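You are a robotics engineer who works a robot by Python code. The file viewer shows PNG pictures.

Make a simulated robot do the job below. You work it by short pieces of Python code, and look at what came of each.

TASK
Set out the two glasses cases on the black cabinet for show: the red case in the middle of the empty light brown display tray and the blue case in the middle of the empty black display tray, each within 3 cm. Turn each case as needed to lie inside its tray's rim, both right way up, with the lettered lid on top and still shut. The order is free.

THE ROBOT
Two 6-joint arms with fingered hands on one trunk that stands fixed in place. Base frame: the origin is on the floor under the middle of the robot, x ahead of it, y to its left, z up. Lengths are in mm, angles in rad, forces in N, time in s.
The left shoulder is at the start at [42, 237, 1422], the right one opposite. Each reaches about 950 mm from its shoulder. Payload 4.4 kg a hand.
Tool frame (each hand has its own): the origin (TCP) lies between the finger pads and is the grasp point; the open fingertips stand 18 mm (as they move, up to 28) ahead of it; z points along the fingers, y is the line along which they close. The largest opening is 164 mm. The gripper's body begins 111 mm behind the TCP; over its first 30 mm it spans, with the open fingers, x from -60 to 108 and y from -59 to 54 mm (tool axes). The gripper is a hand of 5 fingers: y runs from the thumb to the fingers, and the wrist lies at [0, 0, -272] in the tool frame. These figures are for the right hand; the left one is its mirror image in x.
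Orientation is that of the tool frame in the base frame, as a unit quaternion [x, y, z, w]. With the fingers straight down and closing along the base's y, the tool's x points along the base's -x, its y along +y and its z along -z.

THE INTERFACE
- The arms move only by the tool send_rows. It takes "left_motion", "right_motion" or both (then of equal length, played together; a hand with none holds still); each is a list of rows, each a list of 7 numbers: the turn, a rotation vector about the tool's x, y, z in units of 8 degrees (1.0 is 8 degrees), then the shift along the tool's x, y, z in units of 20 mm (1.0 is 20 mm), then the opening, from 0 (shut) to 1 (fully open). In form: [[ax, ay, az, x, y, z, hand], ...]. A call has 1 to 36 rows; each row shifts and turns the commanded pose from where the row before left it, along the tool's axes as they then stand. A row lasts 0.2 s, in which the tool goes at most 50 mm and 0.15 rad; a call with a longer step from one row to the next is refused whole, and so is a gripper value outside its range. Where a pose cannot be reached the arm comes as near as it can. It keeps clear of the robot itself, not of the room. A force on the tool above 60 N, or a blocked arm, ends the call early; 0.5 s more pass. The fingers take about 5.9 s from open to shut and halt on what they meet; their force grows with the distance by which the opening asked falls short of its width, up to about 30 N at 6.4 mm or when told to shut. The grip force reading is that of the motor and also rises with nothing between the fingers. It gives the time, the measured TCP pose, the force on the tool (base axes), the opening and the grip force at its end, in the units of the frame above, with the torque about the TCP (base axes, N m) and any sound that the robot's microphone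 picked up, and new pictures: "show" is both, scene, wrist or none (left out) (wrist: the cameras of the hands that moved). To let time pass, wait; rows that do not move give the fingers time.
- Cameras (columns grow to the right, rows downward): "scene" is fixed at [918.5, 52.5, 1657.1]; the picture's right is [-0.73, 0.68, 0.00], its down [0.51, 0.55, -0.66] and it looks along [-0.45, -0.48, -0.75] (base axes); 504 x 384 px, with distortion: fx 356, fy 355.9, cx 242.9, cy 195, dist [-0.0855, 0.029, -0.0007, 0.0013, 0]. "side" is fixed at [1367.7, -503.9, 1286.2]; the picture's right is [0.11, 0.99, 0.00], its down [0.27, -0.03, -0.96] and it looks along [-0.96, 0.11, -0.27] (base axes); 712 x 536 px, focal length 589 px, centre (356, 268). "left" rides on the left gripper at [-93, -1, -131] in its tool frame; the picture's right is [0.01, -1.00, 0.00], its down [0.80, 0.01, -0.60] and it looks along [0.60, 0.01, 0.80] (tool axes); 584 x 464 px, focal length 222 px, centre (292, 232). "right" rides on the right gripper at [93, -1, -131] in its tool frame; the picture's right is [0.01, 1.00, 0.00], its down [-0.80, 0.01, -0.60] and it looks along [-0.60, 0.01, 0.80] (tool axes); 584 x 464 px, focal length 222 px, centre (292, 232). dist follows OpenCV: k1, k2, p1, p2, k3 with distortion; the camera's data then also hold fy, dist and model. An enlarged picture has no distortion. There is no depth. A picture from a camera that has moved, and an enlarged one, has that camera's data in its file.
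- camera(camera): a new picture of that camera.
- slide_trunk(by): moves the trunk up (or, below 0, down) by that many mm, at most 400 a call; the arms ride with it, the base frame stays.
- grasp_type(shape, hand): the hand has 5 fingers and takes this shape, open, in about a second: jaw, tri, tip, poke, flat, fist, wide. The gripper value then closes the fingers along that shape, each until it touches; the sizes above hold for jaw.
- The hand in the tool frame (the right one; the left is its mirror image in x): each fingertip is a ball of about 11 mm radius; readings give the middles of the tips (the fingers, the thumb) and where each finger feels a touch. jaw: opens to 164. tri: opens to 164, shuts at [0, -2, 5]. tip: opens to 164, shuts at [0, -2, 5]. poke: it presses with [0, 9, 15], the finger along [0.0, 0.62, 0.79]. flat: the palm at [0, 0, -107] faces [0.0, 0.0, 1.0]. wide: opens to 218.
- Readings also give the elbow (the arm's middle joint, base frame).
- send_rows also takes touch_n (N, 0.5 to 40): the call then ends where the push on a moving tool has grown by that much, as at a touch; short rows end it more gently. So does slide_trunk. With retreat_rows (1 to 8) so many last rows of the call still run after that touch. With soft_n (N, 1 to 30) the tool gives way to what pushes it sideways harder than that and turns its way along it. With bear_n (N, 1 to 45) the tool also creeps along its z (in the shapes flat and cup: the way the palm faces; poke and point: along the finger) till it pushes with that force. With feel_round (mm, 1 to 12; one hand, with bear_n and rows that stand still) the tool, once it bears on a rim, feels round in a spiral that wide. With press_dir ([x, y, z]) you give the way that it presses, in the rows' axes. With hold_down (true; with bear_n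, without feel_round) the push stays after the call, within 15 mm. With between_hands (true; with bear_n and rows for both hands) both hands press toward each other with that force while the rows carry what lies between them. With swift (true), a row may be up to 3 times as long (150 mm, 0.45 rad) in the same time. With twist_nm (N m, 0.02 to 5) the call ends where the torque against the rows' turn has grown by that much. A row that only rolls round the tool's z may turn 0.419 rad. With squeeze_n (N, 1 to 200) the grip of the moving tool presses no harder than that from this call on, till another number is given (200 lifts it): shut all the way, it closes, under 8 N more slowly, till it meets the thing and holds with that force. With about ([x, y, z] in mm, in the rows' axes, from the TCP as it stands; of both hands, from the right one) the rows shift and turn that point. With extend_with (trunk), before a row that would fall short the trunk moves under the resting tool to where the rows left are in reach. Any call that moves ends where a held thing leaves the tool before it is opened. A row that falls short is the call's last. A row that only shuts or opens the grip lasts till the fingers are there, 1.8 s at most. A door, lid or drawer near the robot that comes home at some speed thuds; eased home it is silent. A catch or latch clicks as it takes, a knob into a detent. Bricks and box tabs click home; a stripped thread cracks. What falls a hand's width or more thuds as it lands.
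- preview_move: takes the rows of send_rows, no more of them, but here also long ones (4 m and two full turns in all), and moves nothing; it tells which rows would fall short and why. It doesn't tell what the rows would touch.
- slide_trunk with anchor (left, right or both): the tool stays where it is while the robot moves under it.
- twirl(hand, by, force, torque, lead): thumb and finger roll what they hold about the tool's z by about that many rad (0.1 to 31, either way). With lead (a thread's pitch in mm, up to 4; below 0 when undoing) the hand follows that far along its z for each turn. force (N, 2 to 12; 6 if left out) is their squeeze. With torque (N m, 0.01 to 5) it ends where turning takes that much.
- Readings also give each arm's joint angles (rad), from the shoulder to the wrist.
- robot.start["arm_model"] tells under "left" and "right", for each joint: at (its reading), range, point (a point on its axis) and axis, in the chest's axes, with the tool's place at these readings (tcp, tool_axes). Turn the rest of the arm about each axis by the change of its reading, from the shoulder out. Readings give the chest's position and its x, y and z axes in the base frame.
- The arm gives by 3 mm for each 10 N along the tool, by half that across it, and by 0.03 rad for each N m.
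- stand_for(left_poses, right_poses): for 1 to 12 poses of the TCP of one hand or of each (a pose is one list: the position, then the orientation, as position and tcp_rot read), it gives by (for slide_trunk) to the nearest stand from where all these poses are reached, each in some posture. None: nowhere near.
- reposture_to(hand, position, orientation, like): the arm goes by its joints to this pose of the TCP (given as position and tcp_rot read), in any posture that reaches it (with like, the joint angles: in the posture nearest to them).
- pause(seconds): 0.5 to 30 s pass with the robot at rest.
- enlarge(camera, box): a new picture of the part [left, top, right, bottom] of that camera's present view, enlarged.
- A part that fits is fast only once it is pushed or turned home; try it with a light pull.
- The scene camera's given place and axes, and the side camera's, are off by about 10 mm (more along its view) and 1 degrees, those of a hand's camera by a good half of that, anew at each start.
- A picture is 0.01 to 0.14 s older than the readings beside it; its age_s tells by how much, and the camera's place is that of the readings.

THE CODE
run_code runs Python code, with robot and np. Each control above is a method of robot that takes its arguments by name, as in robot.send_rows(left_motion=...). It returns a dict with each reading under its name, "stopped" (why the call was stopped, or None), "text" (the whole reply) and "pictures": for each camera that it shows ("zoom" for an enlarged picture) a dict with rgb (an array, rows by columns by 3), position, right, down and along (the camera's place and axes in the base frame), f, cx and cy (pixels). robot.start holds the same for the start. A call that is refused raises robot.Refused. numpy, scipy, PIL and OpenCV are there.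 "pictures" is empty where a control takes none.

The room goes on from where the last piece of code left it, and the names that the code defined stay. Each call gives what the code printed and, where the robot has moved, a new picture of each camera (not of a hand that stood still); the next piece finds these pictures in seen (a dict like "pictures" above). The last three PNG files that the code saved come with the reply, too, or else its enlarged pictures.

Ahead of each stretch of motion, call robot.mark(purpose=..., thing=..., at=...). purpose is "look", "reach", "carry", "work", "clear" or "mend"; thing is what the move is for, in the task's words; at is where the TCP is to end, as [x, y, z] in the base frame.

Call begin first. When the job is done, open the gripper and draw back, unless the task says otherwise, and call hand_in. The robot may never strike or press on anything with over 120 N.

Request:
begin()

```text
The code runs in /workdir/runs/start0.
t: 0.0
left_position: [660.3, -46.0, 1139.2]
left_tcp_rot: [-0.001, 1.0, 0.001, -0.001]
left_wrist_force: [0.2, -0.1, 0.6]
left_wrist_torque: [0.01, 0.01, -0.01]
left_width: 163.8
left_grasp_force: 0.1
left_shape: jaw
left_fingertips: [[-43.1, 93.2, 6.1], [-13.9, 93.7, 6.1], [13.8, 93.2, 6.3], [43.1, 92.5, 6.3], [-0.6, -96.5, 2.6]]
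left_joint angles: [1.41, -0.126, 0.0, 0.546, 0.215, -1.834, 2.061]
left_elbow: [363.9, 105.2, 1356.5]
right_position: [337.6, -451.0, 1133.7]
right_tcp_rot: [0.0, 1.0, 0.0, -0.001]
right_wrist_force: [0.3, 1.4, 0.6]
right_wrist_torque: [0.01, 0.0, 0.02]
right_width: 164.0
right_grasp_force: 0.2
right_shape: jaw
right_fingertips: [[43.0, 93.2, 7.7], [14.2, 93.0, 7.2], [-14.0, 92.5, 6.2], [-43.4, 93.7, 7.0], [-0.5, -96.1, 4.2]]
right_joint angles: [-0.194, 1.906, 0.0, 2.168, -1.396, 1.225, 2.112]
right_elbow: [48.0, -578.0, 1516.3]
trunk travel left (down, up): [-656.0, 86.0]
chest position: [8.4, -6.4, 1403.7]
chest axes: [[1.0, 0.0002, -0.0075], [-0.0002, 1.0, 0.0039], [0.0075, -0.0039, 1.0]]
at 0 s; pictures: scene, right, left, side
```

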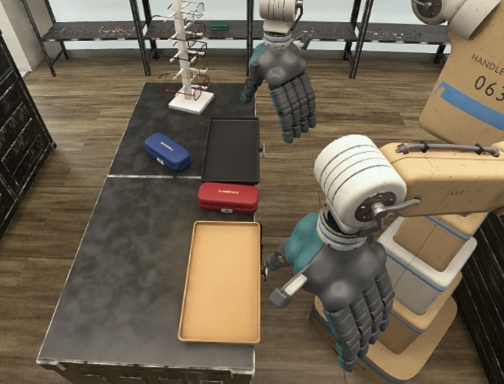

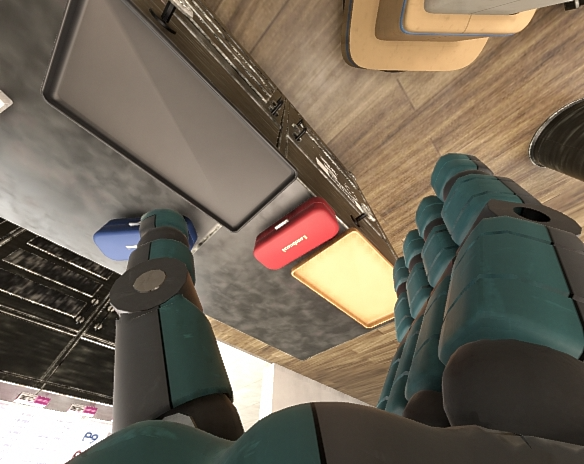

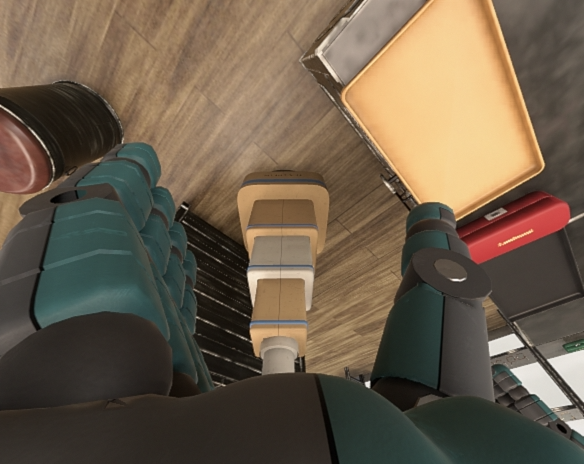

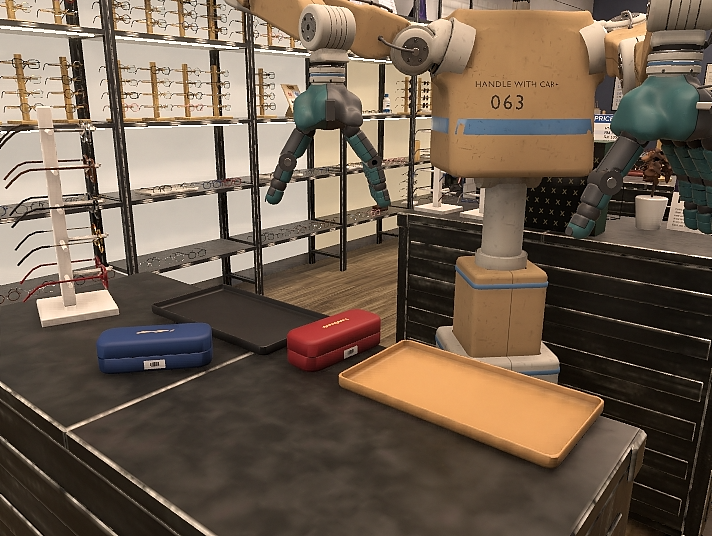

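```python
from PIL import Image
import json
print(robot.start.keys())
print(json.dumps(robot.start['arm_model'], default=lambda o: np.asarray(o).tolist()))
for k,p in robot.start['pictures'].items():
    print(k, {a:b for a,b in p.items() if a!='rgb'})
Z={}
Z['sc1']=robot.enlarge(camera='scene', box=[130,105,280,225])['pictures']['zoom']
Z['sd1']=robot.enlarge(camera='side', box=[80,270,260,400])['pictures']['zoom']
Z['sd2']=robot.enlarge(camera='side', box=[250,280,420,400])['pictures']['zoom']
for k,p in Z.items():
    print(k,p['rgb'].shape, {a:b for a,b in p.items() if a!='rgb'})
```

```text
dict_keys(['stopped', 'text', 't', 'left_position', 'left_tcp_rot', 'left_wrist_force', 'left_wrist_torque', 'left_width', 'left_grasp_force', 'left_shape', 'left_fingertips', 'left_joint angles', 'left_elbow', 'right_position', 'right_tcp_rot', 'right_wrist_force', 'right_wrist_torque', 'right_width', 'right_grasp_force', 'right_shape', 'right_fingertips', 'right_joint angles', 'right_elbow', 'trunk travel left (down, up)', 'chest position', 'chest axes', 'pictures', 'arm_model'])
{"left": {"at": [1.41092, -0.12479, 0.0, 0.54594, 0.21555, -1.83469, 2.06123], "range": [[-1.15192, 2.96706], [-0.40143, 2.56563], [0.0, 0.0], [0.03491, 2.51327], [-2.86234, 2.86234], [-2.00713, 2.00713], [-3.00197, 3.00197]], "point": [[11.6, 175.9, 0.5], [32.5, 242.6, 17.4], [128.1, 205.3, -9.5], [355.8, 109.3, -43.1], [455.0, 64.2, -43.5], [643.6, -35.7, 17.4], [644.2, -36.1, -37.6]], "axis": [[0.0017, -0.9565, -0.2918], [0.1535, -0.2881, 0.9452], [0.0, 0.0, 0.0], [-0.4057, -0.8906, -0.2055], [-0.8498, 0.4504, -0.2741], [-0.4683, -0.8836, 0.0001], [-0.012, 0.0065, 0.9999]], "slides": [false, false, false, false, false, false, false], "tcp": [646.8, -37.5, -254.6], "tool_axes": [[-0.9999, -0.0031, -0.012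], [-0.0031, 1.0, -0.0065], [0.012, -0.0065, -0.9999]]}, "right": {"at": [-0.19286, 1.90555, 0.0, 2.167, -1.39679, 1.22574, 2.1115], "range": [[-1.15192, 2.96706], [-0.40143, 2.56563], [0.0, 0.0], [0.03491, 2.51327], [-2.86234, 2.86234], [-2.00713, 2.00713], [-3.00197, 3.00197]], "point": [[11.6, -165.0, 1.8], [7.5, -236.8, 2.4], [8.0, -336.9, 37.6], [39.5, -572.2, 114.2], [141.2, -546.9, 84.9], [321.1, -439.8, 11.0], [321.7, -440.2, -44.0]], "axis": [[-0.0018, -0.9542, 0.2992], [-0.9825, 0.0574, 0.177], [0.0, 0.0, 0.0], [0.186, 0.3267, 0.9267], [0.8104, 0.4822, -0.3327], [-0.5149, 0.8572, -0.0119], [0.0112, -0.0072, -0.9999]], "slides": [false, false, false, false, false, false, false], "tcp": [324.2, -441.8, -260.9], "tool_axes": [[-0.9999, -0.0002, -0.0112], [-0.0001, 1.0, -0.0072], [0.0112, -0.0072, -0.9999]]}}
scene {'position': array([ 918.5,   52.5, 1657.1]), 'right': array([-0.7302,  0.6833,  0.    ]), 'down': array([ 0.5126,  0.5478, -0.6612]), 'along': array([-0.4518, -0.4828, -0.7502]), 'f': 356.0, 'cx': 242.9, 'cy': 195.0, 'fy': 355.9, 'dist': array([-0.0855,  0.029 , -0.0007,  0.0013,  0.    ]), 'model': 'radial', 'age_s': 0.116}
right {'position': array([ 245.1, -452.3, 1264.4]), 'right': array([-1.280e-02,  9.999e-01, -5.000e-04]), 'down': array([0.8014, 0.0106, 0.598 ]), 'along': array([ 0.5979,  0.0073, -0.8015]), 'f': 222.4, 'cx': 292.0, 'cy': 232.0, 'age_s': 0.09}
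left {'position': array([ 753.6,  -46.2, 1269.6]), 'right': array([-9.e-03, -1.e+00, -2.e-04]), 'down': array([-0.7992,  0.0072,  0.601 ]), 'along': array([-0.6011,  0.0055, -0.7992]), 'f': 222.4, 'cx': 292.0, 'cy': 232.0, 'age_s': 0.109}
side {'position': array([1367.7, -503.9, 1286.2]), 'right': array([0.1123, 0.9937, 0.    ]), 'down': array([ 0.2706, -0.0306, -0.9622]), 'along': array([-0.9561,  0.1081, -0.2724]), 'f': 588.6, 'cx': 356.0, 'cy': 268.0, 'age_s': 0.106}
sc1 (383, 504, 3) {'position': array([ 918.5,   52.5, 1657.1]), 'right': array([-0.7302,  0.6833,  0.    ]), 'down': array([ 0.5126,  0.5478, -0.6612]), 'along': array([-0.4518, -0.4828, -0.7502]), 'f': 1120.7, 'cx': 373.6, 'cy': 287.2, 'age_s': 0.116}
sd1 (536, 712, 3) {'position': array([1367.7, -503.9, 1286.2]), 'right': array([0.1123, 0.9937, 0.    ]), 'down': array([ 0.2706, -0.0306, -0.9622]), 'along': array([-0.9561,  0.1081, -0.2724]), 'f': 2328.0, 'cx': 1091.7, 'cy': 3.0, 'age_s': 0.106}
sd2 (536, 712, 3) {'position': array([1367.7, -503.9, 1286.2]), 'right': array([0.1123, 0.9937, 0.    ]), 'down': array([ 0.2706, -0.0306, -0.9622]), 'along': array([-0.9561,  0.1081, -0.2724]), 'f': 2465.0, 'cx': 444.0, 'cy': -33.6, 'age_s': 0.106}
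at 0 s; pictures: 002_zoom.png, 003_zoom.png, 004_zoom.png
```

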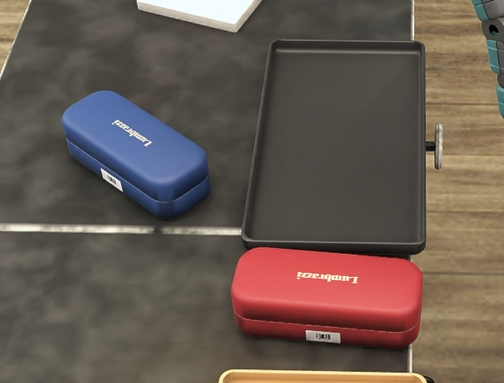

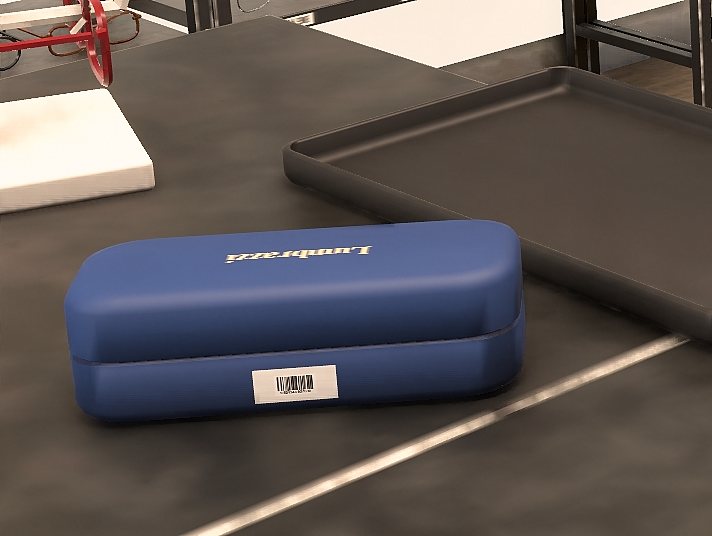

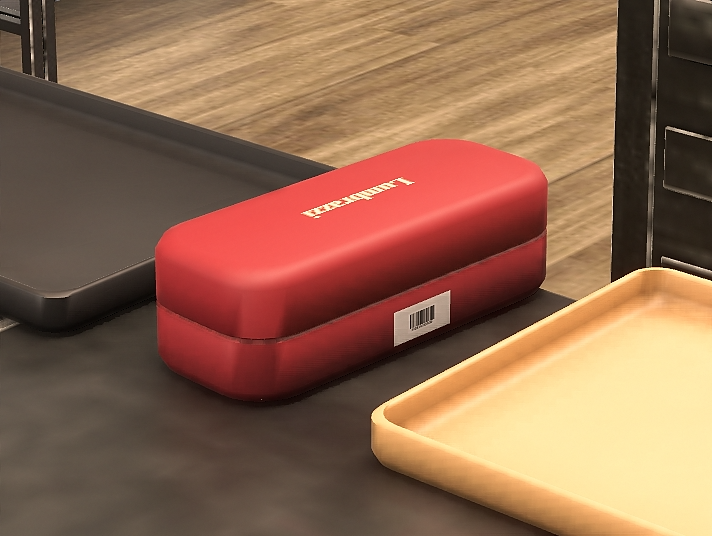

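```python
Z['sc2']=robot.enlarge(camera='scene', box=[140,200,310,350])['pictures']['zoom']
Z['sd3']=robot.enlarge(camera='side', box=[325,300,655,500])['pictures']['zoom']
Z['sd4']=robot.enlarge(camera='side', box=[135,255,355,385])['pictures']['zoom']
for k,p in Z.items():
    print(k,p['rgb'].shape, {a:b for a,b in p.items() if a in('f','cx','cy')})
```

```text
sc1 (383, 504, 3) {'f': 1120.7, 'cx': 373.6, 'cy': 287.2}
sd1 (536, 712, 3) {'f': 2328.0, 'cx': 1091.7, 'cy': 3.0}
sd2 (536, 712, 3) {'f': 2465.0, 'cx': 444.0, 'cy': -33.6}
sc2 (383, 504, 3) {'f': 885.8, 'cx': 298.3, 'cy': -12.5}
sd3 (536, 712, 3) {'f': 1269.8, 'cx': 66.9, 'cy': -16.8}
sd4 (536, 712, 3) {'f': 1904.8, 'cx': 715.2, 'cy': 99.7}
at 0 s; pictures: 005_zoom.png, 006_zoom.png, 007_zoom.png
```

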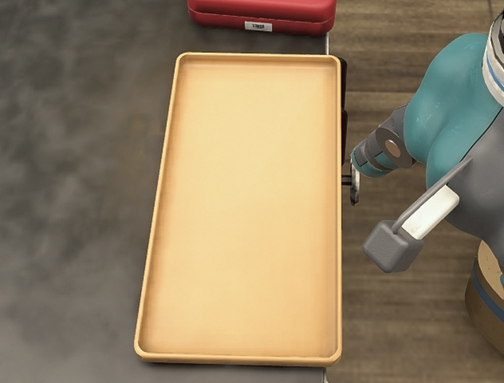

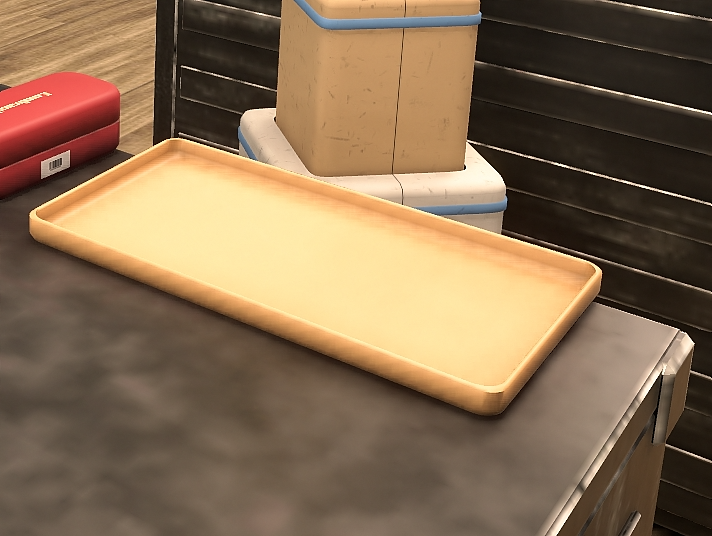

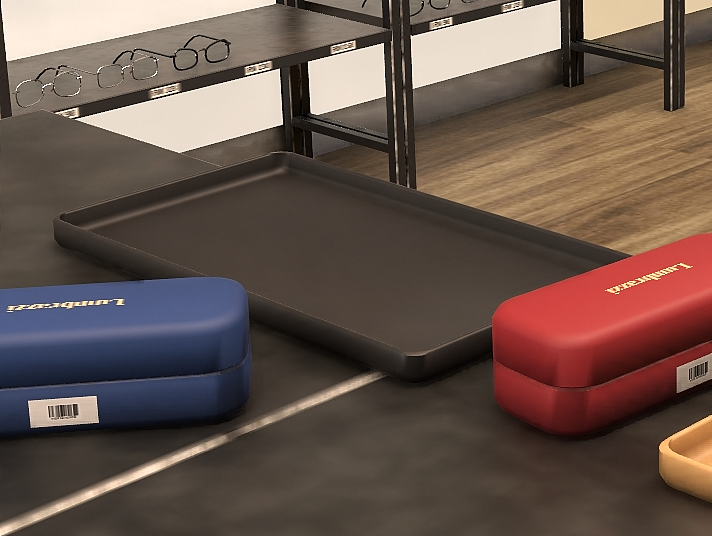

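```python
Z['r1']=robot.enlarge(camera='right', box=[215,160,425,340])['pictures']['zoom']
Z['r2']=robot.enlarge(camera='right', box=[20,0,340,270])['pictures']['zoom']
Z['l1']=robot.enlarge(camera='left', box=[300,0,584,280])['pictures']['zoom']
for k,p in Z.items():
    print(k,p['rgb'].shape, {a:b for a,b in p.items() if a in('f','cx','cy')})
```

```text
sc1 (383, 504, 3) {'f': 1120.7, 'cx': 373.6, 'cy': 287.2}
sd1 (536, 712, 3) {'f': 2328.0, 'cx': 1091.7, 'cy': 3.0}
sd2 (536, 712, 3) {'f': 2465.0, 'cx': 444.0, 'cy': -33.6}
sc2 (383, 504, 3) {'f': 885.8, 'cx': 298.3, 'cy': -12.5}
sd3 (536, 712, 3) {'f': 1269.8, 'cx': 66.9, 'cy': -16.8}
sd4 (536, 712, 3) {'f': 1904.8, 'cx': 715.2, 'cy': 99.7}
r1 (464, 584, 3) {'f': 573.4, 'cx': 219.8, 'cy': 185.6}
r2 (464, 584, 3) {'f': 382.3, 'cx': 484.5, 'cy': 398.7}
l1 (464, 584, 3) {'f': 368.6, 'cx': 100.1, 'cy': 384.5}
at 0 s; pictures: 008_zoom.png, 009_zoom.png, 010_zoom.png
```

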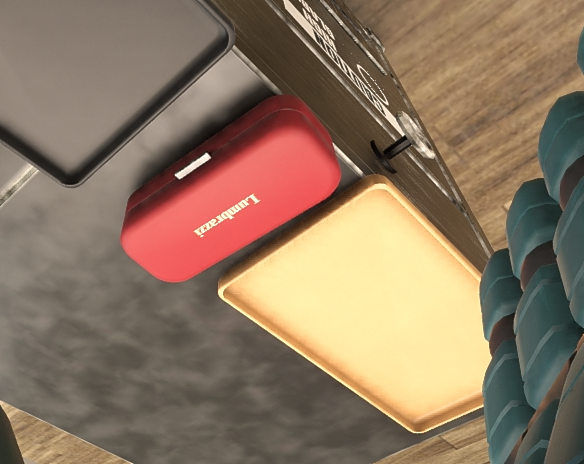

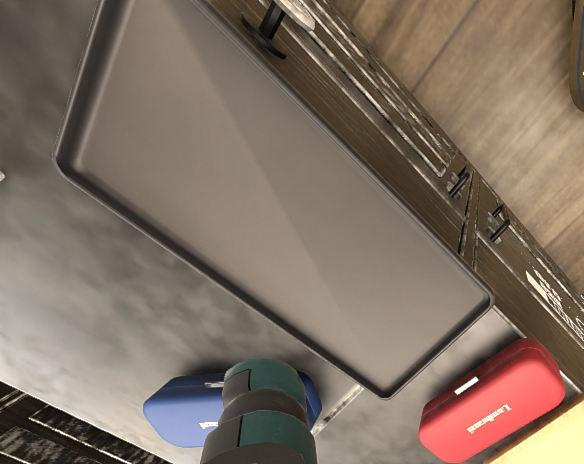

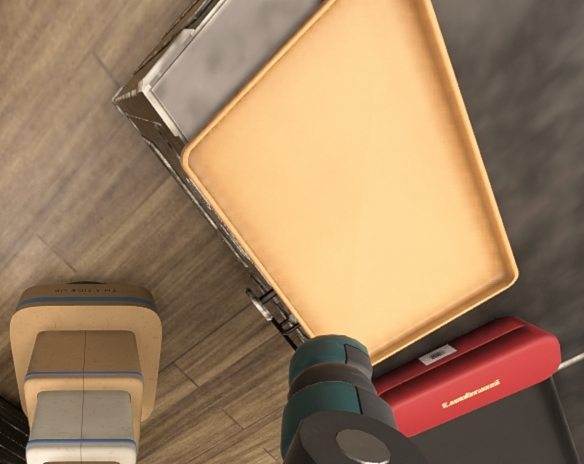

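```python
from scipy.spatial.transform import Rotation as Rot
from scipy.optimize import least_squares
obs={
'A':{'sc2':(179,55),'sd3':(30,213),'r1':(219,291),'l1':(517,278)},
'B':{'sc2':(338,58),'sd3':(173,139),'r1':(381,180)},
'C':{'sc2':(339,360),'sd3':(600,268),'l1':(184,158)},
'D':{'sc2':(137,354),'sd3':(497,391),'r1':(418,431)},
'E':{'sc1':(244,240),'sd4':(413,355),'r2':(387,398)},
'F':{'sc1':(424,243),'r2':(493,301)},
'G':{'sc1':(423,43),'sd4':(283,152)},
'H':{'sc1':(272,41),'sd4':(54,219),'r2':(57,163)},
'red':{'sc1':(327,278),'sd2':(358,197),'r1':(227,216),'l1':(471,396)},
'blue':{'sc1':(132,133),'sd1':(299,254)},
'redlab':{'sc1':(322.5,336.5),'sd2':(422,318),'l1':(437,355)},
'bluelab':{'sc1':(111.5,180),'sd1':(295,384)},
}
def camof(k): return {'sc':'scene','sd':'side'}.get(k[:2]) or {'r':'right','l':'left'}[k[0]]
cams=['scene','side','right','left']
def proj(p,X,corr=None):
    R=np.array([p['right'],p['down'],p['along']]); c=np.array(p['position'],float)
    v=(np.asarray(X,float)-c)@R.T
    if corr is not None:
        v=Rot.from_rotvec(corr[3:]).apply(v-corr[:3])
    return np.stack([p['f']*v[...,0]/v[...,2]+p['cx'],p['f']*v[...,1]/v[...,2]+p['cy']],-1)
def ray(p,uv,corr=None):
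    R=np.array([p['right'],p['down'],p['along']]); c=np.array(p['position'],float)
    d=np.array([(uv[0]-p['cx'])/p['f'],(uv[1]-p['cy'])/p['f'],1])
    if corr is not None:
        d=Rot.from_rotvec(corr[3:]).inv().apply(d); c=c+corr[:3]@R
    d=d@R
    return c,d/np.linalg.norm(d)
def tri(rs):
    A=sum(np.eye(3)-np.outer(d,d) for c,d in rs); b=sum((np.eye(3)-np.outer(d,d))@c for c,d in rs)
    return np.linalg.solve(A,b)
def onz(p,uv,z,corr=None):
    c,d=ray(p,uv,corr); return c+d*(z-c[2])/d[2]
names=list(obs)
X0=np.array([tri([ray(Z[k],uv) for k,uv in obs[n].items()]) for n in names])
for n,x in zip(names,X0): print(n,x.round(1))
def res(v):
    cr=v[:24].reshape(4,6); X=v[24:].reshape(-1,3); r=[]
    for i,n in enumerate(names):
        for k,uv in obs[n].items():
            d=np.linalg.norm(X[i]-Z[k]['position'])
            r+=list((proj(Z[k],X[i],cr[cams.index(camof(k))])-uv)*d/Z[k]['f']/1.2)
    for i in range(4):
        s=1 if i<2 else .55
        r+=list(cr[i,:3]/(np.array([6,6,10])*s))+list(cr[i,3:]/(0.011*s))
    r+=list((X[:4,2]-X[:4,2].mean())/.5)+list((X[4:8,2]-X[4:8,2].mean())/.5)
    return np.array(r)
sol=least_squares(res,np.r_[np.zeros(24),X0.ravel()],x_scale='jac')
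CR=dict(zip(cams,sol.x[:24].reshape(4,6))); P=dict(zip(names,sol.x[24:].reshape(-1,3)))
np.set_printoptions(suppress=True,precision=3,linewidth=150)
print(sol.cost); print(CR)
cov=np.linalg.inv(sol.jac.T@sol.jac); sd=np.sqrt(np.diag(cov))[24:].reshape(-1,3)
for (n,x),s in zip(P.items(),sd): print(n,x.round(1),s.round(1))
for a,b in ['AB','DC','AD','BC','EF','HG','HE','GF']:
    d=P[b]-P[a]; print(a,b,np.linalg.norm(d).round(1),np.degrees(np.arctan2(d[1],d[0])).round(1))
print(np.mean([P[k] for k in 'ABCD'],0),np.mean([P[k] for k in 'EFGH'],0))
```

```text
A [ 621.3 -445.6  918.3]
B [ 503.2 -326.5  913.2]
C [ 721.8 -110.6  914.7]
D [ 840.4 -225.1  916.5]
E [ 510.5 -555.8  913.3]
F [ 393.2 -441.4  903.3]
G [ 194.8 -644.2  923.7]
H [ 288.1 -774.6  914.3]
red [ 506.7 -441.3  952.8]
blue [ 527.7 -704.6  955.4]
redlab [ 535.4 -417.5  916.7]
bluelab [ 560.6 -702.4  917.3]
11.46492894570309
{'scene': array([-3.382,  0.002, -5.25 , -0.015, -0.009, -0.007]), 'side': array([-0.079, -3.131, -1.993, -0.003,  0.007,  0.008]), 'right': array([ 0.38 , -0.139,  2.827,  0.002,  0.001, -0.001]), 'left': array([-0.102,  0.935,  3.022,  0.   , -0.002,  0.002])}
A [ 615.9 -448.5  921.6] [3.  2.9 3.6]
B [ 495.9 -331.   921.4] [3.  2.7 3.6]
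C [ 717.8 -112.9  921.5] [3.  2.7 3.7]
D [ 834.1 -229.4  921.5] [3.4 2.7 3.6]
E [ 502.9 -558.6  921. ] [3.2 3.3 3.7]
F [ 386.6 -441.4  921.2] [3.3 2.9 3.7]
G [ 163.2 -659.6  921.2] [4.9 4.4 3.8]
H [ 281.6 -778.2  921. ] [4.1 4.8 3.7]
red [ 500.5 -444.4  957.3] [3.  2.8 3.5]
blue [ 508.4 -718.6  955. ] [3.7 4.2 3.7]
redlab [ 526.4 -423.1  917.4] [3.1 2.9 3.8]
bluelab [ 542.1 -716.1  916.3] [3.7 4.2 3.8]
A B 167.9 135.6
D C 164.6 134.9
A D 309.2 45.1
B C 311.2 44.5
E F 165.1 134.8
H G 167.7 135.0
H E 311.8 44.8
G F 312.2 44.3
[ 665.941 -280.444  921.511] [ 333.582 -609.438  921.128]
at 0 s; pictures: none, as the robot has not moved
```

```python
import cv2
def mask(p,col):
    hsv=cv2.cvtColor(np.ascontiguousarray(p['rgb']),cv2.COLOR_RGB2HSV).astype(int)
    h,s,v=hsv[...,0],hsv[...,1],hsv[...,2]
    m=(((h<5)|(h>170))&(s>110)&(v>22)) if col=='red' else ((h>100)&(h<130)&(s>60)&(v>18))
    m=cv2.morphologyEx(m.astype(np.uint8),cv2.MORPH_OPEN,np.ones((3,3),np.uint8))
    m=cv2.morphologyEx(m,cv2.MORPH_CLOSE,np.ones((7,7),np.uint8))
    cs,_=cv2.findContours(m,cv2.RETR_EXTERNAL,cv2.CHAIN_APPROX_NONE)
    c=max(cs,key=cv2.contourArea)
    return cv2.convexHull(c)[:,0].astype(float)
def casepts(x,y,yaw,z0,z1,L,W,rc,re):
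    pts=[]
    for qi,(sx,sy) in enumerate([(1,1),(-1,1),(-1,-1),(1,-1)]):
        for a in np.linspace(0,np.pi/2,8)+qi*np.pi/2:
            for b in np.linspace(0,np.pi/2,6):
                r=rc-re+re*np.cos(b)
                u=sx*(L/2-rc)+r*np.cos(a); w=sy*(W/2-rc)+r*np.sin(a)
                pts+= [[u,w,z1-re+re*np.sin(b)],[u,w,z0+re-re*np.sin(b)]]
    return Rot.from_euler('z',yaw).apply(pts)+[x,y,0]
ang=np.linspace(0,2*np.pi,72,endpoint=False); DD=np.c_[np.cos(ang),np.sin(ang)]
def hulld(q,h):
    hq=cv2.convexHull(q.astype(np.float32),returnPoints=False)[:,0]; H=q[hq]
    e=np.roll(H,-1,0)-H; n=np.c_[e[:,1],-e[:,0]]; n/=np.linalg.norm(n,axis=1)[:,None]+1e-12
    if ((H-H.mean(0))*n).sum()<0: n=-n
    return (h@n.T-(H*n).sum(1)).max(1)
def resample(h,N=80):
    hh=np.r_[h,h[:1]]; s=np.r_[0,np.cumsum(np.linalg.norm(np.diff(hh,axis=0),axis=1))]; t=np.linspace(0,s[-1],N,endpoint=False)
    return np.c_[np.interp(t,s,hh[:,0]),np.interp(t,s,hh[:,1])]
FIT={}; ims=[]
for col,views,yaw in [('red',['sc1','sd2','r1'],2.39),('blue',['sc1','sd1'],1.65)]:
    H={k:resample(mask(Z[k],col)) for k in views}
    def rs(v):
        pts=casepts(*v); r=[]
        for k in views:
            q=proj(Z[k],pts,CR[camof(k)]); d=np.linalg.norm(pts[0]-Z[k]['position'])
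            r+=list(hulld(q,H[k])*d/Z[k]['f'])
        r+=[(v[4]-P[col][2])*2]
        return np.array(r)
    s=least_squares(rs,[*P[col][:2],yaw,904,956,160,65,20,8],loss='soft_l1',x_scale=[1,1,.01,1,1,1,1,1,1])
    FIT[col]=s.x; print(col,s.x,np.degrees(s.x[2]),np.abs(s.fun).mean())
    for k in views:
        im=np.ascontiguousarray(Z[k]['rgb']).copy()
        q=proj(Z[k],casepts(*s.x),CR[camof(k)])
        cv2.polylines(im,[cv2.convexHull(q.round().astype(np.int32))],True,(0,255,0),1)
        ims.append(cv2.resize(im,(560,420)))
ims.append(ims[0]*0)
Image.fromarray(np.vstack([np.hstack(ims[:3]),np.hstack(ims[3:])])).save('fit.png')
```

```text
red [ 501.254 -445.303    2.263  905.452  956.802  163.335   68.703   22.192    6.223] 129.68786118751305 0.7133318545085013
blue [ 508.004 -719.888    1.654  903.573  954.743  164.011   68.776   23.413    7.497] 94.7571104327916 0.34400254500870603
at 0 s; pictures: fit.png
```

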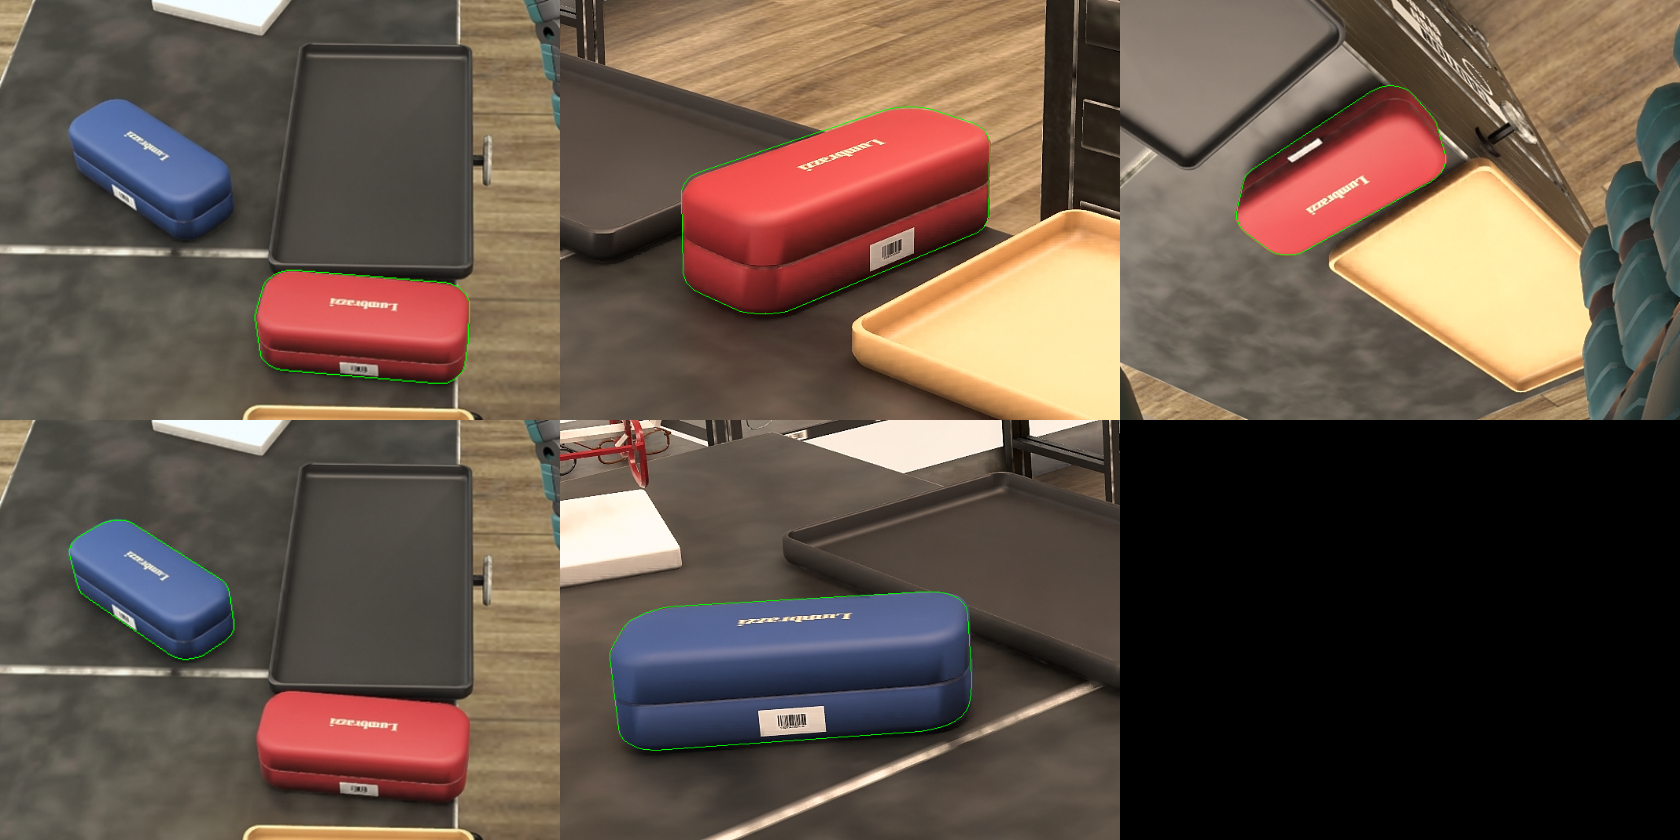

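```python
# seam height
def onface(p,uv,col,off,corr):
    x,y,yaw=FIT[col][:3]; n=np.array([np.sin(yaw),-np.cos(yaw),0]); c,d=ray(p,uv,corr)
    t=((np.array([x,y,0])+n*off-c)@n)/(d@n); return c+t*d
print(onface(Z['sd1'],(295,353),'blue',34.4,CR['side']), onface(Z['sd2'],(422,284),'red',34.4,CR['side']))
print('clasp',onface(Z['r1'],(192,166),'red',-36,CR['right']))
def Rdown(psi):
    a=np.radians(psi); y=np.array([np.cos(a),np.sin(a),0]); z=np.array([0,0,-1.]); return Rot.from_matrix(np.c_[np.cross(y,z),y,z])
def pose(p,psi): return list(map(float,p))+list(map(float,Rdown(psi).as_quat()))
red=np.array([501.,-445,936]); blue=np.array([508.,-720,936]); tb=np.array([666.,-280.5,940]); tk=np.array([333.6,-609.4,940]); up=np.array([0,0,80])
for nm,p,ps in [('red',red,[39.7,219.7]),('tb',tb,[135,-45]),('blue',blue,[4.8,184.8]),('tk',tk,[135,-45])]:
    for psi in ps:
        r=robot.stand_for(right_poses=[pose(p,psi),pose(p+up,psi)]); print(nm,psi,r['text'])
for seq in [(39.7,135,184.8,135),(39.7,-45,4.8,-45)]:
    r=robot.stand_for(right_poses=[pose(p+u,psi) for p,psi in zip([red,tb,blue,tk],seq) for u in (0*up,up)]); print(seq,r['text'])
for nm,p,ps in [('red',red,[39.7,219.7]),('tb',tb,[135,-45])]:
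    for psi in ps:
        r=robot.stand_for(left_poses=[pose(p,psi),pose(p+up,psi)]); print('L',nm,psi,r['text'])
# stand with spectacles
S0=robot.start['pictures']
for uv in [(40,322),(118,310),(107,290),(37,300)]: print(onz(S0['side'],uv,918,CR['side']))
Z['h1']=robot.enlarge(camera='side', box=[230,50,430,230])['pictures']['zoom']
Z['st']=robot.enlarge(camera='scene', box=[140,0,330,150])['pictures']['zoom']
```

```text
[ 542.108 -714.901  928.64 ] [ 527.444 -422.996  931.354]
clasp [ 474.014 -468.852  936.351]
red 39.7 by: 0.0
red 219.7 by: 0.0
tb 135 by: None
tb -45 by: None
blue 4.8 by: None
blue 184.8 by: None
tk 135 by: 0.0
tk -45 by: 0.0
(39.7, 135, 184.8, 135) by: None
(39.7, -45, 4.8, -45) by: None
L red 39.7 by: None
L red 219.7 by: None
L tb 135 by: None
L tb -45 by: None
[ 350.229 -952.548  918.   ]
[ 298.286 -834.915  918.   ]
[ 171.496 -891.496  918.   ]
[  225.362 -1007.038   918.   ]
at 0 s; pictures: scene, side, 025_zoom.png, 026_zoom.png
```

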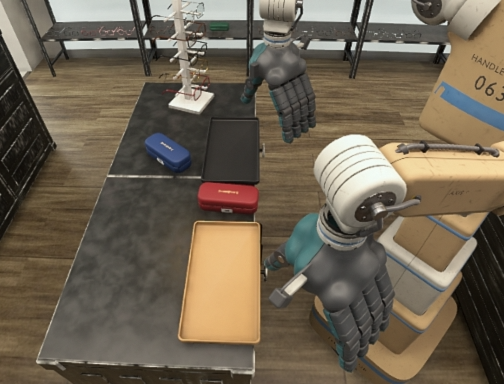

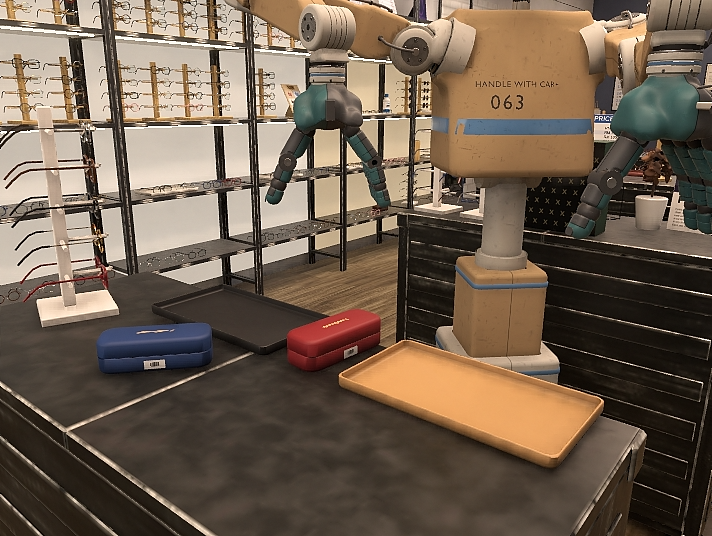

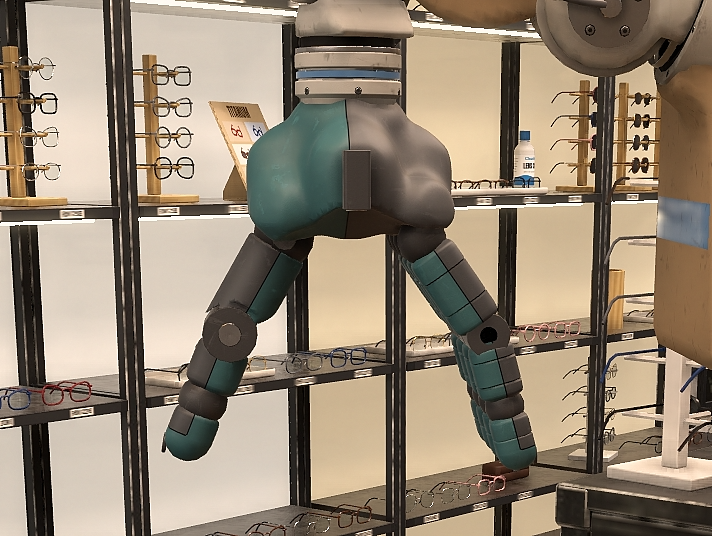

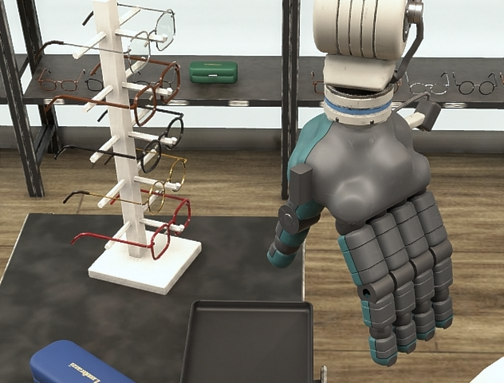

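```python
AM=robot.start['arm_model']; CP=np.array(robot.start['chest position']); CA=np.array(robot.start['chest axes'])
def fk(q,hand='right',cp=None,ca=None,full=False):
    m=AM[hand]; cp=CP if cp is None else cp; ca=CA if ca is None else ca
    R=np.eye(3); t=np.zeros(3); pts=[]
    for i in range(7):
        a=np.array(m['axis'][i]); p=np.array(m['point'][i]); pts.append(cp+(R@p+t)@ca)
        if not a.any(): continue
        Ri=Rot.from_rotvec(a/np.linalg.norm(a)*(q[i]-m['at'][i])).as_matrix()
        t=t+R@(p-Ri@p); R=R@Ri
    pos=cp+(R@np.array(m['tcp'])+t)@ca; Rt=ca.T@R@np.array(m['tool_axes']).T
    return (pos,Rot.from_matrix(Rt),np.array(pts)) if full else (pos,Rot.from_matrix(Rt))
q0=np.array(robot.start['right_joint angles'])
p,R,pts=fk(q0,full=True); print(p,R.as_quat(),pts)
idx=[0,1,3,4,5,6]
def ik(p,R,q,hand='right',cp=None):
    rg=np.array(AM[hand]['range'])[idx]
    def f(v):
        qq=np.zeros(7); qq[idx]=v; pp,RR=fk(qq,hand,cp)
        return np.r_[pp-p,(RR*R.inv()).as_rotvec()*500,(v-np.array(q)[idx])*.05]
    s=least_squares(f,np.clip(np.array(q)[idx],rg[:,0]+1e-3,rg[:,1]-1e-3),bounds=(rg[:,0],rg[:,1]))
    qq=np.zeros(7); qq[idx]=s.x; return qq,np.linalg.norm(s.fun[:6])
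for dz in [0,-60,-120,-180]:
  for seq in [(39.7,-45,4.8,-45),(39.7,135,184.8,135)]:
    q=q0; print(dz,seq)
    for p,psi in zip([red,tb,blue,tk],seq):
        q,e=ik(p,Rdown(psi),q,cp=CP+[0,0,dz]); print('  ',q,round(e,1))
```

```text
[ 330.183 -446.703 1138.323] [-0.     1.    -0.001  0.001] [[  20.047 -171.405 1404.77 ]
 [  15.942 -243.206 1405.125]
 [  16.739 -343.428 1439.974]
 [  48.885 -578.996 1515.488]
 [ 150.3   -553.5   1485.372]
 [ 329.444 -445.974 1410.256]
 [ 329.566 -446.117 1355.25 ]]
0 (39.7, -45, 4.8, -45)
   [ 0.372  0.622  0.     1.444 -2.522  1.822  2.485] 0.0
   [ 1.     0.533  0.     0.035 -2.32   1.131  3.002] 289.0
   [ 0.849  0.903  0.     0.175 -2.477  1.33   2.324] 17.4
   [ 0.767  0.938  0.     0.035 -2.36   1.348  3.002] 149.4
0 (39.7, 135, 184.8, 135)
   [ 0.372  0.622  0.     1.444 -2.522  1.822  2.485] 0.0
   [ 0.93   0.266  0.     0.685 -2.862  1.604  0.823] 0.0
   [ 0.849  0.903  0.     0.175 -2.477  1.33  -0.818] 17.5
   [ 0.785  0.922  0.     0.035 -2.394  1.348 -0.092] 148.6
-60 (39.7, -45, 4.8, -45)
   [ 0.413  0.696  0.     1.537 -2.429  1.937  2.553] 0.0
   [ 1.089  0.585  0.     0.035 -2.378  1.256  3.002] 303.1
   [ 0.929  0.951  0.     0.175 -2.513  1.428  2.318] 3.9
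   [ 0.864  1.008  0.     0.035 -2.42   1.471  3.002] 166.1
-60 (39.7, 135, 184.8, 135)
   [ 0.413  0.696  0.     1.537 -2.429  1.937  2.553] 0.0
   [ 0.938  0.294  0.     0.846 -2.839  1.771  0.853] 0.0
   [ 0.929  0.951  0.     0.175 -2.513  1.428 -0.824] 4.0
   [ 0.881  0.992  0.     0.035 -2.449  1.471 -0.096] 165.5
-120 (39.7, -45, 4.8, -45)
   [-0.782  2.566  0.     1.829 -0.521  0.526  2.283] 114.1
   [-0.818  2.566  0.     1.926  0.24   0.267  3.002] 324.3
   [-1.152  2.566  0.     1.177 -0.134  0.816  2.357] 102.0
   [-1.152  2.371  0.     1.416 -0.138  0.68   3.002] 86.6
-120 (39.7, 135, 184.8, 135)
   [-0.782  2.566  0.     1.829 -0.521  0.526  2.283] 114.1
   [-0.598  2.566  0.     1.955 -0.482  0.471  0.684] 301.0
   [-1.152  2.566  0.     1.177 -0.134  0.816 -0.784] 102.0
   [-0.824  2.212  0.     1.68  -0.889  0.719  0.595] 0.0
-180 (39.7, -45, 4.8, -45)
   [-0.673  2.566  0.     1.805 -0.547  0.659  2.334] 94.1
   [-0.784  2.566  0.     1.898  0.241  0.314  3.002] 322.3
   [-1.152  2.566  0.     1.044 -0.114  0.964  2.333] 75.8
   [-1.152  2.399  0.     1.248 -0.127  0.883  3.002] 108.2
-180 (39.7, 135, 184.8, 135)
   [-0.673  2.566  0.     1.805 -0.547  0.659  2.334] 94.1
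   [-0.51   2.566  0.     1.935 -0.495  0.57   0.727] 285.4
   [-1.152  2.566  0.     1.044 -0.114  0.964 -0.809] 75.8
   [-0.419  1.931  0.     1.685 -1.231  1.142  0.771] 13.3
at 0 s; pictures: none, as the robot has not moved
```

```python
rng=np.random.default_rng(0)
AX={h:np.array(AM[h]['axis']) for h in AM}; 
def rotm(a,t):
    K=np.array([[0,-a[2],a[1]],[a[2],0,-a[0]],[-a[1],a[0],0]]); return np.eye(3)+np.sin(t)*K+(1-np.cos(t))*K@K
def fkJ(q,hand='right',cp=None,ca=None):
    m=AM[hand]; cp=CP if cp is None else cp; ca=CA if ca is None else ca
    R=ca.T.copy(); t=np.array(cp,float); ps=[];as_=[]
    for j,i in enumerate(idx):
        a=AX[hand][i]/np.linalg.norm(AX[hand][i]); p=np.array(m['point'][i]); ps.append(R@p+t); as_.append(R@a)
        Ri=rotm(a,q[j]-m['at'][i]); t=t+R@(p-Ri@p); R=R@Ri
    pos=R@np.array(m['tcp'])+t; Rt=R@np.array(m['tool_axes']).T
    as_=np.array(as_); ps=np.array(ps)
    return pos,Rt,np.r_[np.cross(as_,pos-ps).T,as_.T*300],ps
def ik2(p,R,q,hand='right',cp=None,ca=None,lim=True,it=80):
    rg=np.array(AM[hand]['range'])[idx]; q=np.array(q,float); Rm=R.as_matrix()
    for _ in range(it):
        pos,Rt,J,ps=fkJ(q,hand,cp,ca); e=np.r_[p-pos,Rot.from_matrix(Rm@Rt.T).as_rotvec()*300]
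        n=np.linalg.norm(e)
        if n<.05: break
        dq=J.T@np.linalg.solve(J@J.T+(1+.05*n*n)*np.eye(6),e); dq*=min(1,.4/np.abs(dq).max()); q=q+dq
        if lim: q=np.clip(q,rg[:,0],rg[:,1])
    return q,n
def allik(p,R,hand='right',cp=None,N=25):
    rg=np.array(AM[hand]['range'])[idx]; out=[]
    for _ in range(N):
        q,e=ik2(p,R,rng.uniform(rg[:,0],rg[:,1]),hand,cp)
        if e<.5 and not any(np.abs(q-o).max()<.05 for o in out): out.append(q)
    return out
print('start',*allik(np.array(robot.start['right_position']),Rdown(90)),sep='\n   ')
for nm,p,ps in [('red',red,[39.7,219.7]),('tb',tb,[135,-45]),('blue',blue,[4.8,184.8]),('tk',tk,[135,-45])]:
    for psi in ps:
        print(nm,psi,*allik(p,Rdown(psi)),sep='\n   ')
        print('   sf',[robot.stand_for(right_poses=[pose(p+[0,0,h],psi)])['by'] for h in (0,40,80)])
```

```text
start
   [-0.063  1.673  2.143  1.623 -1.463 -1.017]
   [-0.38   2.18   2.123 -1.212  0.937  2.006]
   [-0.063  1.673  2.143 -1.518  1.463  2.125]
   [-0.38   2.18   2.123  1.929 -0.937 -1.135]
red
   39.7
   [ 0.372  0.622  1.444  0.619 -1.822 -0.656]
   sf [-100.0, 0.0, 0.0]
red
   219.7
   [ 0.372  0.622  1.444  0.619 -1.822  2.485]
   [ 0.372  0.623  1.444 -2.522  1.822 -0.657]
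   sf [-100.0, 0.0, 0.0]
tb
   135
   [ 0.93   0.266  0.686  0.28  -1.604 -2.318]
   [ 0.93   0.266  0.685 -2.862  1.604  0.823]
   sf [None, None, None]
tb
   -45
   [ 0.931  0.266  0.684 -2.862  1.604 -2.318]
   [ 0.931  0.266  0.684  0.28  -1.603  0.824]
   sf [None, None, None]
blue
   4.8
   sf [None, None, None]
blue
   184.8
   sf [None, None, None]
tk
   135
   [-0.153  1.183  1.588  1.184 -1.429 -2.386]
   [-0.153  1.184  1.587 -1.957  1.429  0.755]
   sf [0.0, 0.0, 0.0]
tk
   -45
   [-0.152  1.183  1.587  1.184 -1.43   0.756]
   [-0.152  1.183  1.587 -1.957  1.43  -2.386]
   sf [0.0, 0.0, 0.0]
at 0 s; pictures: scene, side
```

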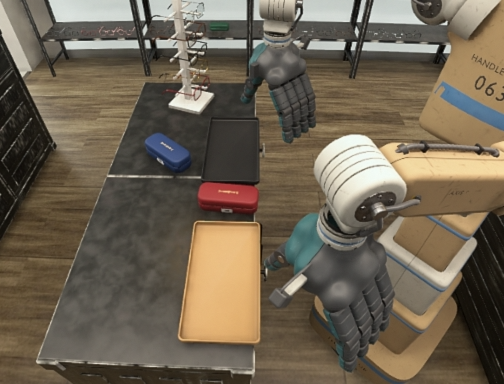

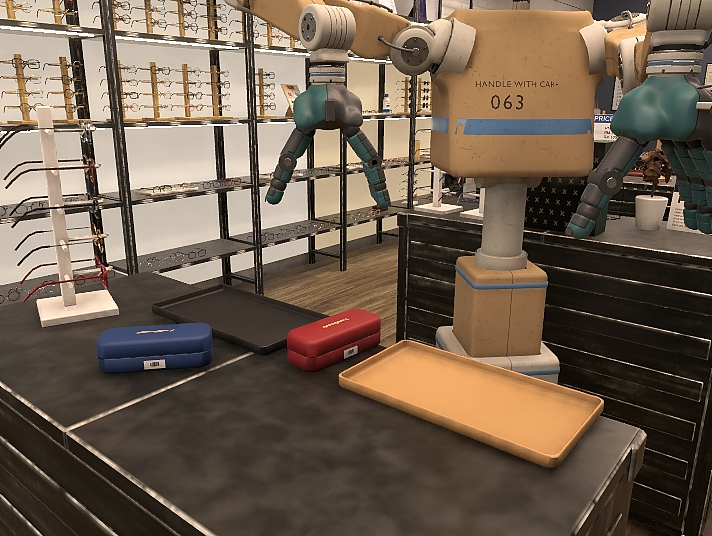

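```python
def rows_from(p0,R0,poses):
    rows=[]; p=np.array(p0,float); R=R0
    for (pn,Rn,g) in poses:
        rows.append([*map(float,(R.inv()*Rn).as_rotvec()/np.radians(8)),*map(float,R.inv().apply(np.array(pn)-p)/20),float(g)]); p=np.array(pn,float); R=Rn
    return rows
def Rl(psi,ly=0,lx=0): return Rdown(psi)*Rot.from_rotvec(np.radians([lx,ly,0]))
pR=np.array(robot.start['right_position']); RR=Rot.from_quat(robot.start['right_tcp_rot'])
pL=np.array(robot.start['left_position']); RL=Rot.from_quat(robot.start['left_tcp_rot'])
ub=np.array([np.cos(np.radians(94.8)),np.sin(np.radians(94.8)),0])
print(Rl(184.8,5).apply([0,0,-272]))
for off,ly in [(0,0),(0,5),(12,5),(12,8),(12,12)]:
    g=blue+ub*off
    r=robot.preview_move(right_motion=rows_from(pR,RR,[((pR+g+up)/2,Rl(137,ly/2),1),(g+up,Rl(184.8,ly),.6),(g,Rl(184.8,ly),.6)]))
    print(off,ly,r['text'],'\n')
print(r.keys())
r=robot.preview_move(right_motion=rows_from(pR,RR,[(red+up,Rl(219.7),1),(red,Rl(219.7),.6),(red+up*.6,Rl(219.7),.6),((red+tb)/2+up*.6,Rl(177),.6),(tb+up*.6,Rl(135),.6),(tb,Rl(135),.6)]))
print(r['text'])
```

```text
[ -1.984  23.623 270.965]
0 0 right hand would fall short: row 3 (row 3: the arm is stretched; short by 60.0 mm and 0.0 rad; the last pose is in reach with the trunk moved by -100.0 mm; with extend_with the robot looks for a place from which the rows are in reach)
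right fingertips at the last pose, as now bent (base frame): [[416.0, -770.0, 932.0], [413.0, -741.0, 932.0], [411.0, -713.0, 932.0], [408.0, -685.0, 932.0], [600.0, -712.0, 936.0]] 

0 5 every row is in reach
right fingertips at the last pose, as now bent (base frame): [[416.0, -771.0, 935.0], [413.0, -742.0, 933.0], [411.0, -714.0, 931.0], [408.0, -685.0, 928.0], [600.0, -712.0, 936.0]] 

12 5 every row is in reach
right fingertips at the last pose, as now bent (base frame): [[415.0, -759.0, 935.0], [412.0, -730.0, 933.0], [410.0, -702.0, 931.0], [408.0, -673.0, 928.0], [599.0, -700.0, 936.0]] 

12 8 every row is in reach
right fingertips at the last pose, as now bent (base frame): [[415.0, -759.0, 938.0], [412.0, -730.0, 934.0], [410.0, -703.0, 930.0], [408.0, -674.0, 926.0], [599.0, -700.0, 936.0]] 

12 12 every row is in reach
right fingertips at the last pose, as now bent (base frame): [[415.0, -759.0, 941.0], [412.0, -731.0, 935.0], [410.0, -703.0, 929.0], [408.0, -675.0, 923.0], [599.0, -700.0, 936.0]] 

dict_keys(['stopped', 'text', 'every row is in reach', 'right fingertips at the last pose, as now bent (base frame)', 'pictures'])
every row is in reach
right fingertips at the last pose, as now bent (base frame): [[566.0, -245.0, 937.0], [587.0, -224.0, 938.0], [607.0, -204.0, 938.0], [627.0, -184.0, 938.0], [731.0, -348.0, 941.0]]
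at 0 s; pictures: scene, side
```

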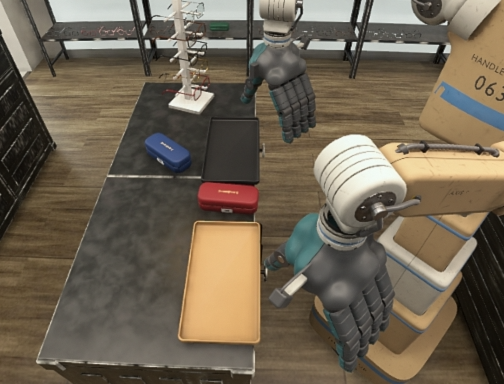

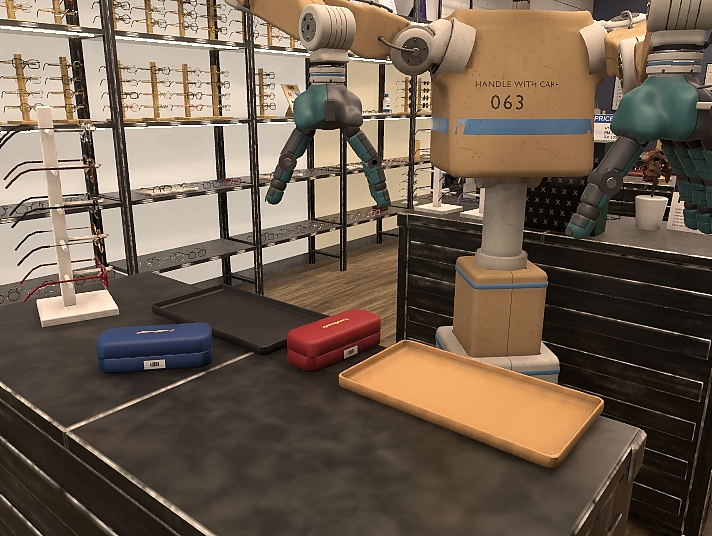

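```python
from scipy.special import comb
def ease(n):
    t=np.arange(1,n+1)/n; return (1-np.cos(np.pi*t))/2
def bez(cp,s):
    cp=np.array(cp,float); k=len(cp)-1; t=np.linspace(0,1,400)
    B=np.stack([comb(k,i)*t**i*(1-t)**(k-i) for i in range(k+1)],1)@cp
    L=np.r_[0,np.cumsum(np.linalg.norm(np.diff(B,axis=0),axis=1))]; L/=L[-1]
    return np.stack([np.interp(s,L,B[:,i]) for i in range(3)],1)
def show(r):
    for k in ['stopped','t','right_position','right_tcp_rot','right_wrist_force','right_wrist_torque','right_width','right_grasp_force','right_fingertips','right_joint angles','chest position','left_position']:
        print(k,r.get(k))
    print({k:v for k,v in r.items() if k not in robot.start})
cmd={'p':pR.copy(),'R':RR}
def go(poses,**kw):
    global last
    rows=rows_from(cmd['p'],cmd['R'],poses)
    pv=robot.preview_move(right_motion=rows)
    if 'every row is in reach' not in pv['text']:
        print('NOT SENT',pv['text']); return None
    last=robot.send_rows(right_motion=rows,**kw)
    if last['stopped']: cmd.update(p=np.array(last['right_position']),R=Rot.from_quat(last['right_tcp_rot']))
    else: cmd.update(p=np.array(poses[-1][0],float),R=poses[-1][1])
    show(last); return last
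gb=blue+ub*10; hb=gb+[0,0,62]
n=16; s=ease(n)
pts=bez([pR,(pR+hb)/2+[0,0,-10],hb+[0,0,40],hb],s)
poses=[(pts[i],Rl(90+94.8*s[i],5*s[i]),1-(1-92/164)*min(1,(i+1)/14)) for i in range(n)]
robot.mark(purpose='reach',thing='blue glasses case',at=[float(v) for v in gb])
r=go(poses)
```

```text
Traceback (most recent call last):
  File "code10", line 30, in <module>
    r=go(poses)
  File "code10", line 21, in go
    last=robot.send_rows(right_motion=rows,**kw)
Refused: row 7 steps farther than a row can; nothing moved
at 0 s; pictures: scene, side
```

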